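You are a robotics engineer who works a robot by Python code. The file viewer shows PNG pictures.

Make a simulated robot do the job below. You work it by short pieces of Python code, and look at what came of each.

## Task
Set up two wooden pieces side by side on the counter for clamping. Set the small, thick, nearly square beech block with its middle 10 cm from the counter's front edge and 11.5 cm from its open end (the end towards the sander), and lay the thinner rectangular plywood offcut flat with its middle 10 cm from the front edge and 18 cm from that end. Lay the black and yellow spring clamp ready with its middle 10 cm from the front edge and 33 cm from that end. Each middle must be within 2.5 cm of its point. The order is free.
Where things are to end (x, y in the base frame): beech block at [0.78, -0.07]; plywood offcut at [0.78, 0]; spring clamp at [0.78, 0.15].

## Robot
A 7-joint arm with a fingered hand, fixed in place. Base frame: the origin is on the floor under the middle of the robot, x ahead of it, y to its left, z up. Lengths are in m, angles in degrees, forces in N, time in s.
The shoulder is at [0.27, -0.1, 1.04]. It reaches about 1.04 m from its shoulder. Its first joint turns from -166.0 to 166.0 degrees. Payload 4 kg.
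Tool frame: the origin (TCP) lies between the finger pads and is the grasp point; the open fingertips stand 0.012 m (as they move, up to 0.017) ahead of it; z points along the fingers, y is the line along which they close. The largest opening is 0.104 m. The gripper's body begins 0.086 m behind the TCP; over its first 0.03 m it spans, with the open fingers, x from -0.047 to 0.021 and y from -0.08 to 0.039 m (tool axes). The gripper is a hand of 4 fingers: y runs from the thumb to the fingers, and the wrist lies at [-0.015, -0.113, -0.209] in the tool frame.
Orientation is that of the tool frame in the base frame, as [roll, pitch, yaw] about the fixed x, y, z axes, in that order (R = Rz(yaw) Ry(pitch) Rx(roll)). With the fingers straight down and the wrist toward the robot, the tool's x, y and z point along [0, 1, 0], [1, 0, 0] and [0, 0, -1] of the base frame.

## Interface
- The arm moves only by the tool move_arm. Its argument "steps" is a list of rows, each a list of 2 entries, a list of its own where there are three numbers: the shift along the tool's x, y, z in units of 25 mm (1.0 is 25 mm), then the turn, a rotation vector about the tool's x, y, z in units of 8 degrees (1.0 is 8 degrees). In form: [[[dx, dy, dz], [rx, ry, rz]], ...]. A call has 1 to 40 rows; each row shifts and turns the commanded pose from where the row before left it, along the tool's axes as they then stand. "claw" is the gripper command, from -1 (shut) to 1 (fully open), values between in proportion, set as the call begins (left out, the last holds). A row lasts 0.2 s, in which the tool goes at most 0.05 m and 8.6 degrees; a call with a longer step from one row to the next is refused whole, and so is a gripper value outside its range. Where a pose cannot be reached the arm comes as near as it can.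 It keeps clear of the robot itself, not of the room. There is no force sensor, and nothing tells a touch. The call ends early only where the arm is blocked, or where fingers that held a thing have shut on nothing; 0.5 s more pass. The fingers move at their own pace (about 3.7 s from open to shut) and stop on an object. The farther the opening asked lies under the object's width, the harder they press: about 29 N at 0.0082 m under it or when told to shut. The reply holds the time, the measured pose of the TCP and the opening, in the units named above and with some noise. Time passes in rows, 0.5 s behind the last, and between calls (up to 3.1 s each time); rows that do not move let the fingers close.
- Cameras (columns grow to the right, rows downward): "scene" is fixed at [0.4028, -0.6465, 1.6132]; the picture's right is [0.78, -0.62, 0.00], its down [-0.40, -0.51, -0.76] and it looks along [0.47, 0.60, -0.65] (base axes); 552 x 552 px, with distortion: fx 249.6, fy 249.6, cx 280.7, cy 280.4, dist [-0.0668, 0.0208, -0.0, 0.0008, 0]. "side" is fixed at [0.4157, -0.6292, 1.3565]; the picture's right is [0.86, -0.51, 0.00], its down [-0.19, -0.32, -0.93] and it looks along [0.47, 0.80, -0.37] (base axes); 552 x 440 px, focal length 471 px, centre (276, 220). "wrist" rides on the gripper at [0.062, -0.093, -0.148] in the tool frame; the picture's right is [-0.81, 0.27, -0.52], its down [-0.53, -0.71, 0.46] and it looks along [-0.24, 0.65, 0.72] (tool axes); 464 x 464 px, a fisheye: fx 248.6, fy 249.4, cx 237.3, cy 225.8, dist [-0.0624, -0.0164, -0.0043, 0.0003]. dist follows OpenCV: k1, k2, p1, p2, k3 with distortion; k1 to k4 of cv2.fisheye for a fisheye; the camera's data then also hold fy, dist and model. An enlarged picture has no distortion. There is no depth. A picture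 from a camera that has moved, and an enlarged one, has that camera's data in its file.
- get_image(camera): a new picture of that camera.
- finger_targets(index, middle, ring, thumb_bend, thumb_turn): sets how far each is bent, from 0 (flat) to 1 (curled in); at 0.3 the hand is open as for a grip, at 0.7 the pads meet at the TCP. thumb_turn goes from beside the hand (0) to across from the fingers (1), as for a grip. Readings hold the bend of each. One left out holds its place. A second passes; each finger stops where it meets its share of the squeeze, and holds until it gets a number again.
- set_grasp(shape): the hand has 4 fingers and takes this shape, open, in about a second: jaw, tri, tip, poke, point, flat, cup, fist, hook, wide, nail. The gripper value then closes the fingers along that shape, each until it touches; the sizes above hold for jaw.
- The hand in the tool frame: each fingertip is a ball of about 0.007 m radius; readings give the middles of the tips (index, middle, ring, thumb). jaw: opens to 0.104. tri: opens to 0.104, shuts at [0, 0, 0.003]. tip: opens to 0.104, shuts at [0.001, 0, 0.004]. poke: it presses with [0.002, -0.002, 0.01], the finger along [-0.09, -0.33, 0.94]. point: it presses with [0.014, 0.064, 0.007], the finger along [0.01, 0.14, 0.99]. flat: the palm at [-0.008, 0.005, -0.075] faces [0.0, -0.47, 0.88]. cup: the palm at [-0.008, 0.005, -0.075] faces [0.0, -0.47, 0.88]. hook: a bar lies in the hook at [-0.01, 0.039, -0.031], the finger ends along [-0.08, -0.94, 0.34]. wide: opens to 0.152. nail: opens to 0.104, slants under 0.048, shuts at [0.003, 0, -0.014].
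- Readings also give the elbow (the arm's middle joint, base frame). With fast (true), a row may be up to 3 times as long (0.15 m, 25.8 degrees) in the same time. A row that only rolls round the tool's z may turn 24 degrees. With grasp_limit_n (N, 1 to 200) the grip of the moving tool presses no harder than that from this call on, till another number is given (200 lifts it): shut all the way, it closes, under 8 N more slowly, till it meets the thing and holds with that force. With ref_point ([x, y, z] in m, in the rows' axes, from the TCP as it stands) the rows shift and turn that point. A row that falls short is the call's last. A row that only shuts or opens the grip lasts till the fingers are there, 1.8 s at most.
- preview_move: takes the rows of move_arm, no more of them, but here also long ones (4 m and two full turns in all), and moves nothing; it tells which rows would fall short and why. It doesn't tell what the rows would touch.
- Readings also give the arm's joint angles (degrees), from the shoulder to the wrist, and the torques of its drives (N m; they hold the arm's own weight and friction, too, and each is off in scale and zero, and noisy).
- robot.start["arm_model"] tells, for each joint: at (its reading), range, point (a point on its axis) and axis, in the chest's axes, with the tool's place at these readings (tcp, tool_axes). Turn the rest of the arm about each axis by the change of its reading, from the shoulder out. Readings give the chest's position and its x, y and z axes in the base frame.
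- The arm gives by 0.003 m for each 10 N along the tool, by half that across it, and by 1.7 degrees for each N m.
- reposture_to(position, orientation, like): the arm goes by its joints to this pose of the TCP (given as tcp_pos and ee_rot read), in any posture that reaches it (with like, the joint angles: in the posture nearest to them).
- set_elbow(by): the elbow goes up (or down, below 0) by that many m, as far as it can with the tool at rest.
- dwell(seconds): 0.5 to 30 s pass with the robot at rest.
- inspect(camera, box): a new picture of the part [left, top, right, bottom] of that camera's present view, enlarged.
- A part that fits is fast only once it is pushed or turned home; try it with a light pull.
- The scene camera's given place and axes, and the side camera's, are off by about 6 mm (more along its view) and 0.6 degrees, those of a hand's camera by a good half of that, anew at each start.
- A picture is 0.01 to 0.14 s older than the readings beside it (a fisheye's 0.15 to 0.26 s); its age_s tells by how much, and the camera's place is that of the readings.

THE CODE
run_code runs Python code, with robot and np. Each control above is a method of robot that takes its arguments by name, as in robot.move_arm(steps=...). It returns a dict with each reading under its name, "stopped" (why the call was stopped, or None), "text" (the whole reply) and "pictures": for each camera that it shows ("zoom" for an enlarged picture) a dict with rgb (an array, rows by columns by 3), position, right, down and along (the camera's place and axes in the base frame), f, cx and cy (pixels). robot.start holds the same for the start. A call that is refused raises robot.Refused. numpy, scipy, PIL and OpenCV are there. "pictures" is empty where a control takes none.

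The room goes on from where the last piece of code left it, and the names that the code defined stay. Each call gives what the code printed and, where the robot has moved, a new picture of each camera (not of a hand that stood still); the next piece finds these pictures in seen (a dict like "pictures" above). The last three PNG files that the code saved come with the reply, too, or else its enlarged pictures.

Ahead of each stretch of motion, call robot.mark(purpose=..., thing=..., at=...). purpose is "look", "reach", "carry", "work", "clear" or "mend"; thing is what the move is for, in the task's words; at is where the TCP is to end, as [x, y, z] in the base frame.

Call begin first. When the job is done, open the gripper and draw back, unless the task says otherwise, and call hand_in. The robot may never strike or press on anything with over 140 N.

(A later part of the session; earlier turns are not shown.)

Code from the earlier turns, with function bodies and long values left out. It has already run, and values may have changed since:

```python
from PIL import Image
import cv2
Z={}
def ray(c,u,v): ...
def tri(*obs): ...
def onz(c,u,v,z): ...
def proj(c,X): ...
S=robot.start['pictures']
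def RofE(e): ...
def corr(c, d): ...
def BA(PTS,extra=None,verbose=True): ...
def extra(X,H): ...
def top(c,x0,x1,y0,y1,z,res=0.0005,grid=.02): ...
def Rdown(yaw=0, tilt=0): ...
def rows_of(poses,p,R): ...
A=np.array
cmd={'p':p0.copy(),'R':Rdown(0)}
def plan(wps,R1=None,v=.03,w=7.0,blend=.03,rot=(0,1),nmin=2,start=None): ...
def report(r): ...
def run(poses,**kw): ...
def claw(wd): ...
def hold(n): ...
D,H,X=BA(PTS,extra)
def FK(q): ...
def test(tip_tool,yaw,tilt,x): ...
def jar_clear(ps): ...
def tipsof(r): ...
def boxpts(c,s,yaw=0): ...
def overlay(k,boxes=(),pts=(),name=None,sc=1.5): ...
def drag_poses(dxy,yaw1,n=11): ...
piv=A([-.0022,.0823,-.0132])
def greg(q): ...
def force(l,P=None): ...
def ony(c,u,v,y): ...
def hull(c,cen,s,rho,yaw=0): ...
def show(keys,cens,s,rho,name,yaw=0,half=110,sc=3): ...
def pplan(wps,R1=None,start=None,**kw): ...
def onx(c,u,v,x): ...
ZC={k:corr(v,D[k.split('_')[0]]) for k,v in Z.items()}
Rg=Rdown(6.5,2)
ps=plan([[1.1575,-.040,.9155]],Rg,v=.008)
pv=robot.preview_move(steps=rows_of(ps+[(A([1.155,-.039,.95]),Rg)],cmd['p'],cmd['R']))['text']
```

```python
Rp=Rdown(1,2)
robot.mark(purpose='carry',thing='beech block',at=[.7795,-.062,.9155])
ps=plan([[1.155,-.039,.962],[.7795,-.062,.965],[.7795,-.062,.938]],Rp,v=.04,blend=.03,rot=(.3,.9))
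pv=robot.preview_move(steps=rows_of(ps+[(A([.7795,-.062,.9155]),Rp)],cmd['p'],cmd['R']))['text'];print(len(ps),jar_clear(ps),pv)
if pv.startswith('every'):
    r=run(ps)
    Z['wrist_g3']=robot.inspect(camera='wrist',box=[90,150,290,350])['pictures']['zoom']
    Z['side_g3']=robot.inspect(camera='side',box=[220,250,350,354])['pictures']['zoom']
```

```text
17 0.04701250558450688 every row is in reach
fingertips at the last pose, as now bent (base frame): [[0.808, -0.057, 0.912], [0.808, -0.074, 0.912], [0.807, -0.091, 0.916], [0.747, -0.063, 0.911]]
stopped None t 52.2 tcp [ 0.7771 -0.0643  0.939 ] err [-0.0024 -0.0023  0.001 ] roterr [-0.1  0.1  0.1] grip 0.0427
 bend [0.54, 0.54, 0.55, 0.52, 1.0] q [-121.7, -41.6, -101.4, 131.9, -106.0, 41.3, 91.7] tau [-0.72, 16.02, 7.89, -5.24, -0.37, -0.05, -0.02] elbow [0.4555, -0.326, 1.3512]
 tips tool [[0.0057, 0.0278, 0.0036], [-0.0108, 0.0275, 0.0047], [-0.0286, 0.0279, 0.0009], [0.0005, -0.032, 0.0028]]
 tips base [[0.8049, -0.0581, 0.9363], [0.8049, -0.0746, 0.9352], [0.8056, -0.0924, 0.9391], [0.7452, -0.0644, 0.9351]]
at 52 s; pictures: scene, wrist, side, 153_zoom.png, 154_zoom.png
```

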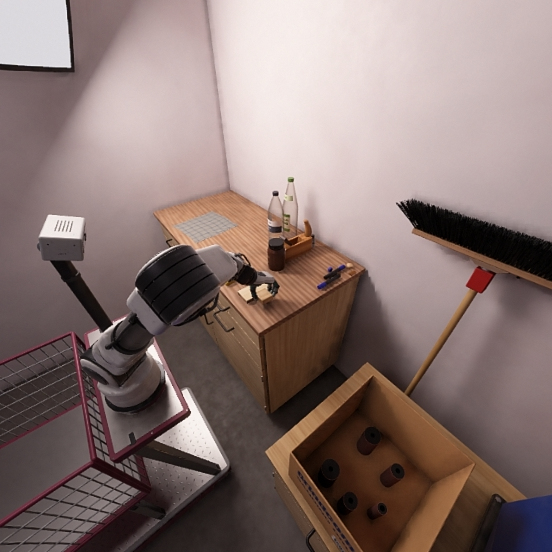

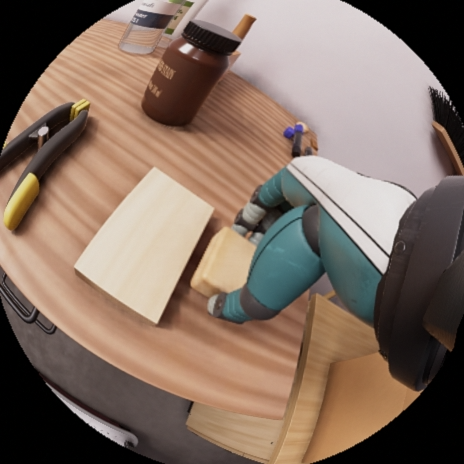

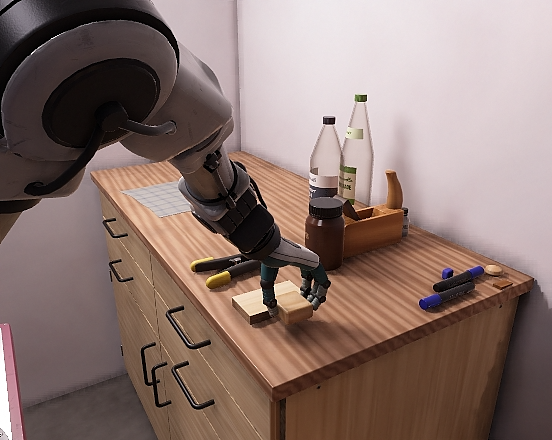

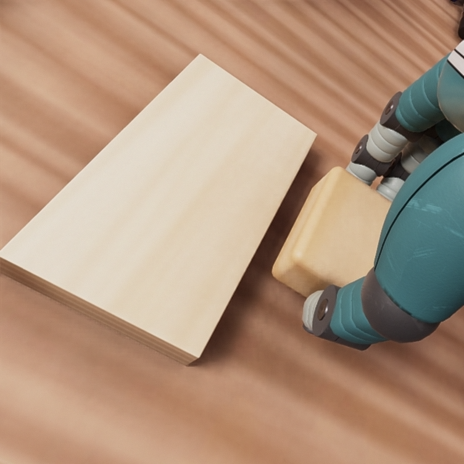

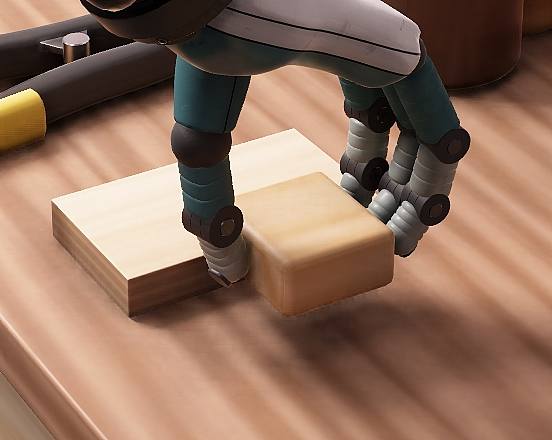

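```python
c=corr(Z['wrist_g3'],D['wrist'])
pe=[onz(c,u,v,.918) for u,v in [(317,134),(199,358),(200,53)]];print('ply',pe)
be=[onz(c,u,v,.9465) for u,v in [(337,166),(294,258)]];print('block left top edge',be)
gap=min(pe[0][1],pe[1][1])-max(be[0][1],be[1][1])-.001;print('gap',gap)
if gap>.004:
    r=run(plan([[.781,-.0615,.9145]],v=.009));print(force(r,A(r['tcp_pos'])))
    Z['wrist_g4']=robot.inspect(camera='wrist',box=[90,150,290,350])['pictures']['zoom']
    Z['side_g4']=robot.inspect(camera='side',box=[220,250,350,354])['pictures']['zoom']
```

```text
ply [array([ 0.838 , -0.0346,  0.918 ]), array([ 0.7193, -0.0342,  0.918 ]), array([0.8383, 0.0343, 0.918 ])]
block left top edge [array([ 0.8014, -0.0435,  0.9465]), array([ 0.7539, -0.0427,  0.9465])]
gap 0.0070164039997026315
stopped None t 53.3 tcp [ 0.7801 -0.0636  0.9154] err [-0.0009 -0.0021  0.0009] roterr [-0.2  0.1  0.1] grip 0.0424
 bend [0.53, 0.53, 0.55, 0.53, 1.0] q [-123.9, -44.9, -104.0, 132.6, -111.2, 43.5, 95.1] tau [-0.04, 15.95, 7.08, -3.58, -0.26, 0.0, 0.04] elbow [0.4738, -0.3353, 1.3335]
 tips tool [[0.0063, 0.0287, 0.0039], [-0.0104, 0.029, 0.0039], [-0.0286, 0.0279, 0.0009], [0.0014, -0.0322, 0.0026]]
 tips base [[0.8088, -0.0568, 0.9124], [0.8094, -0.0734, 0.9125], [0.8086, -0.0917, 0.9155], [0.748, -0.0628, 0.9117]]
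(array([ 0.3, -0. ,  2.3]), array([ 0.2 , -0.32,  0.26,  0.16, -0.01,  0.05,  0.05]))
at 53 s; pictures: scene, wrist, side, 157_zoom.png, 158_zoom.png
```

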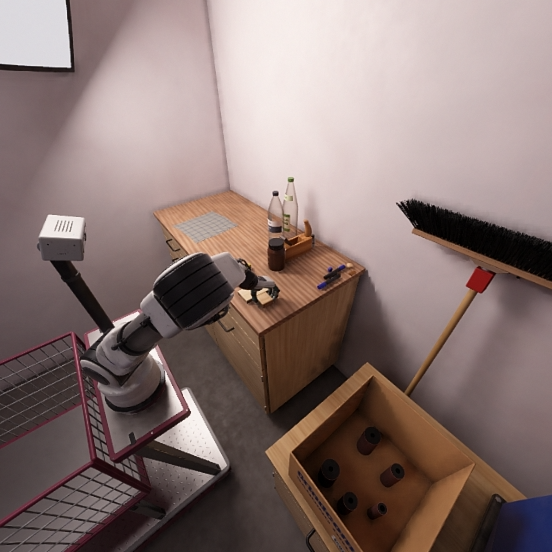

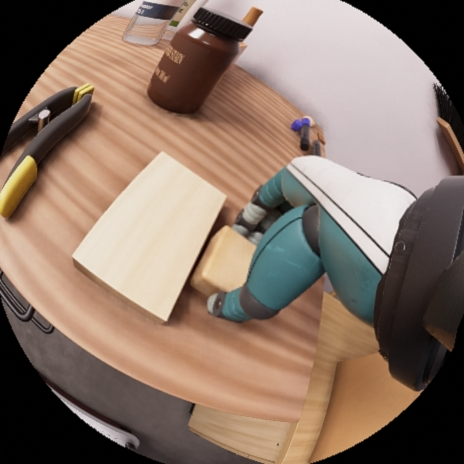

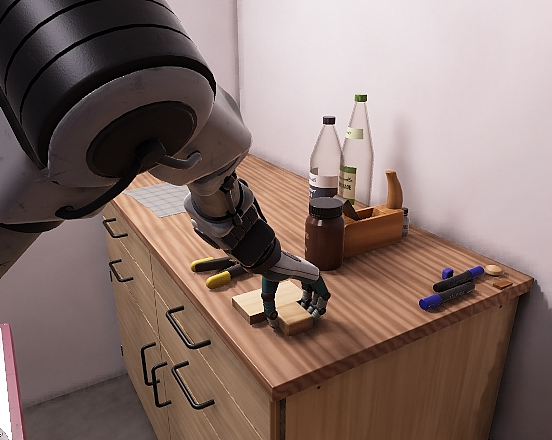

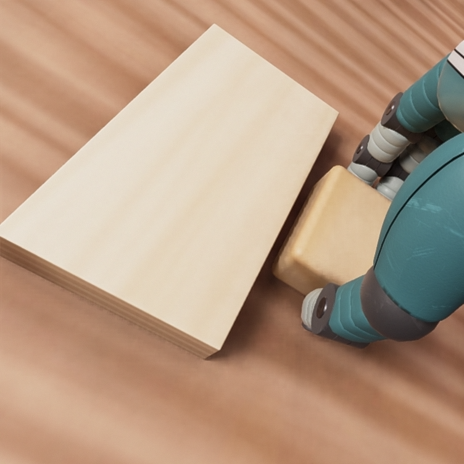

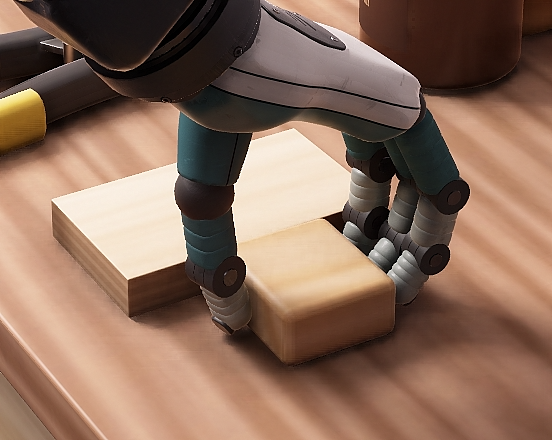

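```python
ps=plan([[.781,-.0615,.99],[.745,-.05,1.09]],v=.035,blend=.04)
pv=robot.preview_move(steps=rows_of(ps,cmd['p'],cmd['R']))['text'];print(len(ps),pv)
if pv.startswith('every'):
    robot.mark(purpose='clear',thing='beech block',at=[.745,-.05,1.09])
    r=run(hold(1),claw=claw(.075))
    r=run(ps,claw=1)
    Z['wrist_e']=robot.inspect(camera='wrist',box=[40,170,280,380])['pictures']['zoom']
    Z['side_e']=robot.inspect(camera='side',box=[180,230,340,358])['pictures']['zoom']
    Z['side_e2']=robot.inspect(camera='side',box=[290,85,545,325])['pictures']['zoom']
```

```text
8 every row is in reach
fingertips at the last pose, as now bent (base frame): [[0.773, -0.045, 1.087], [0.774, -0.061, 1.087], [0.773, -0.079, 1.091], [0.712, -0.051, 1.086]]
stopped None t 54.5 tcp [ 0.7803 -0.0644  0.9134] err [-0.0007 -0.0029 -0.0011] roterr [-0.1  0.1  0.1] grip 0.0759
 bend [0.41, 0.41, 0.41, 0.41, 0.99] q [-124.0, -44.9, -104.0, 132.6, -111.3, 43.5, 95.2] tau [-0.21, 17.19, 7.74, -4.8, -0.47, -0.03, 0.01] elbow [0.4727, -0.3319, 1.3301]
 tips tool [[0.006, 0.0453, 0.0031], [-0.0113, 0.0438, 0.0033], [-0.0282, 0.0449, 0.0001], [0.0, -0.0459, 0.0034]]
 tips base [[0.8256, -0.0575, 0.9118], [0.8244, -0.0749, 0.9116], [0.8257, -0.0917, 0.9148], [0.7345, -0.0653, 0.9085]]
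stopped None t 56.7 tcp [ 0.7453 -0.0505  1.0908] err [ 0.0003 -0.0005  0.0008] roterr [-0.1  0.1  0.1] grip 0.0983
 bend [0.3, 0.3, 0.3, 0.34, 0.97] q [-101.8, -33.3, -72.9, 125.8, -72.3, 46.1, 65.9] tau [-0.26, 9.81, 6.18, -7.61, -0.39, -0.35, 0.03] elbow [0.3522, -0.3101, 1.4009]
 tips tool [[0.0066, 0.0593, 0.0025], [-0.011, 0.0591, 0.0039], [-0.028, 0.0587, 0.0002], [0.0006, -0.0593, 0.0018]]
 tips base [[0.8045, -0.0428, 1.0903], [0.8047, -0.0604, 1.0889], [0.8045, -0.0774, 1.0926], [0.6861, -0.051, 1.087]]
at 57 s; pictures: scene, wrist, side, 163_zoom.png, 164_zoom.png, 165_zoom.png
```

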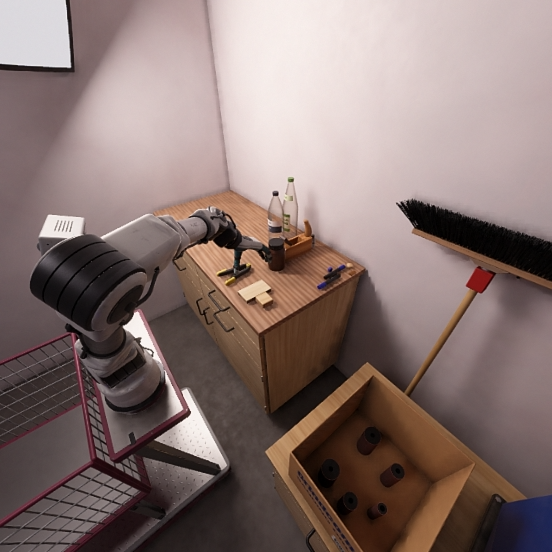

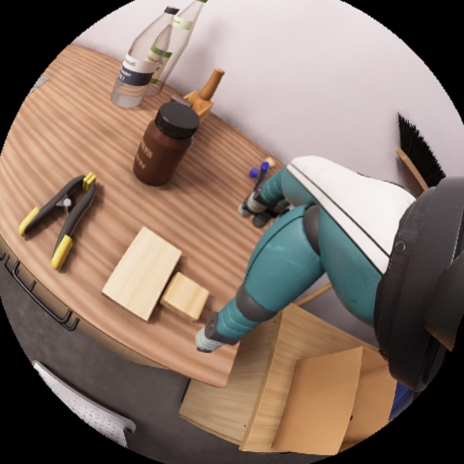

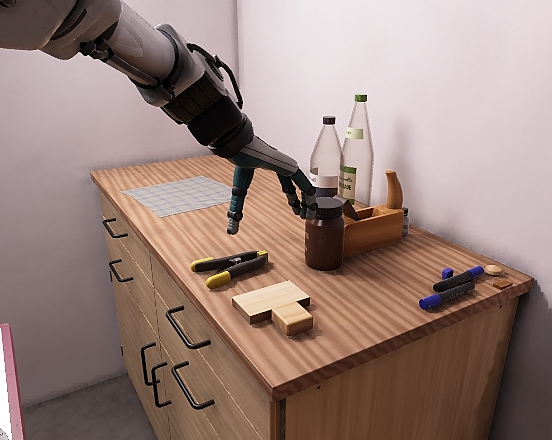

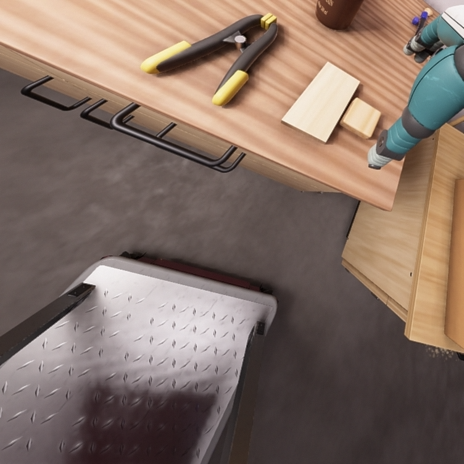

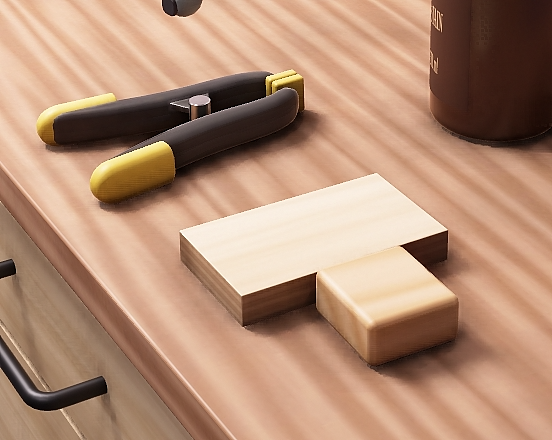

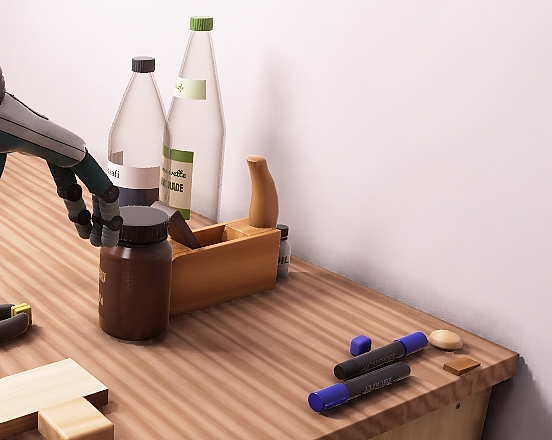

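```python
c=corr(Z['side_e'],D['side'])
print('ply',np.mean([onz(c,u,v,.918) for u,v in [(180,231),(376,172),(448,231),(242,296)]],0))
print('block',np.mean([onz(c,u,v,.9235) for u,v in [(317,272),(399,244),(460,296),(369,327)]],0))
print('clamp middle (pin - 0.01)',onz(c,199,100,.925)-[.01,0,0])
W=corr(seen['wrist'],D['wrist'])
im=top(W,.66,.92,-.2,.23,.918,.0005,.05)
for x,y in [(.78,-.07),(.78,0),(.78,.15)]:
    cv2.circle(im,(int((.23-y)/.0005),int((.92-x)/.0005)),50,(255,0,0),1,cv2.LINE_AA);cv2.circle(im,(int((.23-y)/.0005),int((.92-x)/.0005)),3,(255,0,0),-1)
Image.fromarray(im).save('final_top.png')
d=np.abs(cv2.GaussianBlur(seen['side']['rgb'],(3,3),0).astype(int)-cv2.GaussianBlur(S['side']['rgb'],(3,3),0)).clip(0,85).astype(np.uint8)*3
Image.fromarray(d).save('diff.png')
```

```text
ply [0.778  0.0014 0.918 ]
block [ 0.7787 -0.0665  0.9235]
clamp middle (pin - 0.01) [0.7779 0.153  0.925 ]
at 57 s; pictures: final_top.png, diff.png
```

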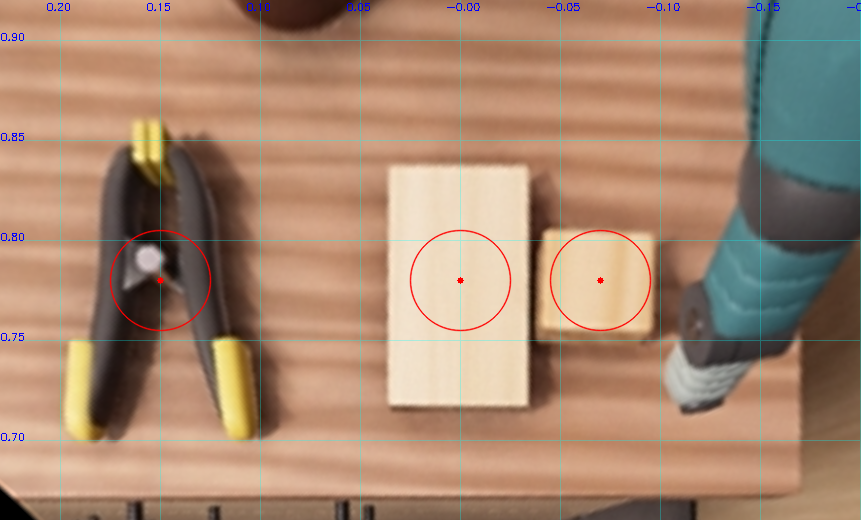

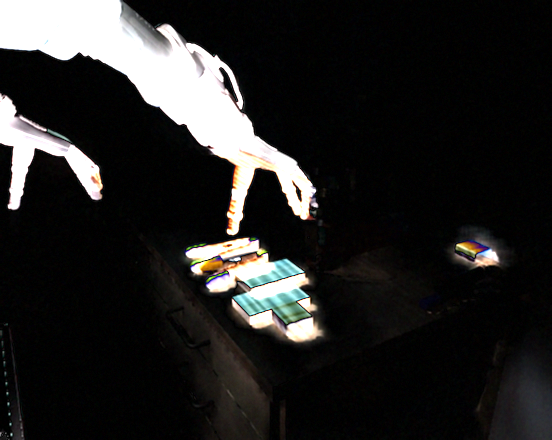

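Request:
hand_in()

```text
Handed in.
```

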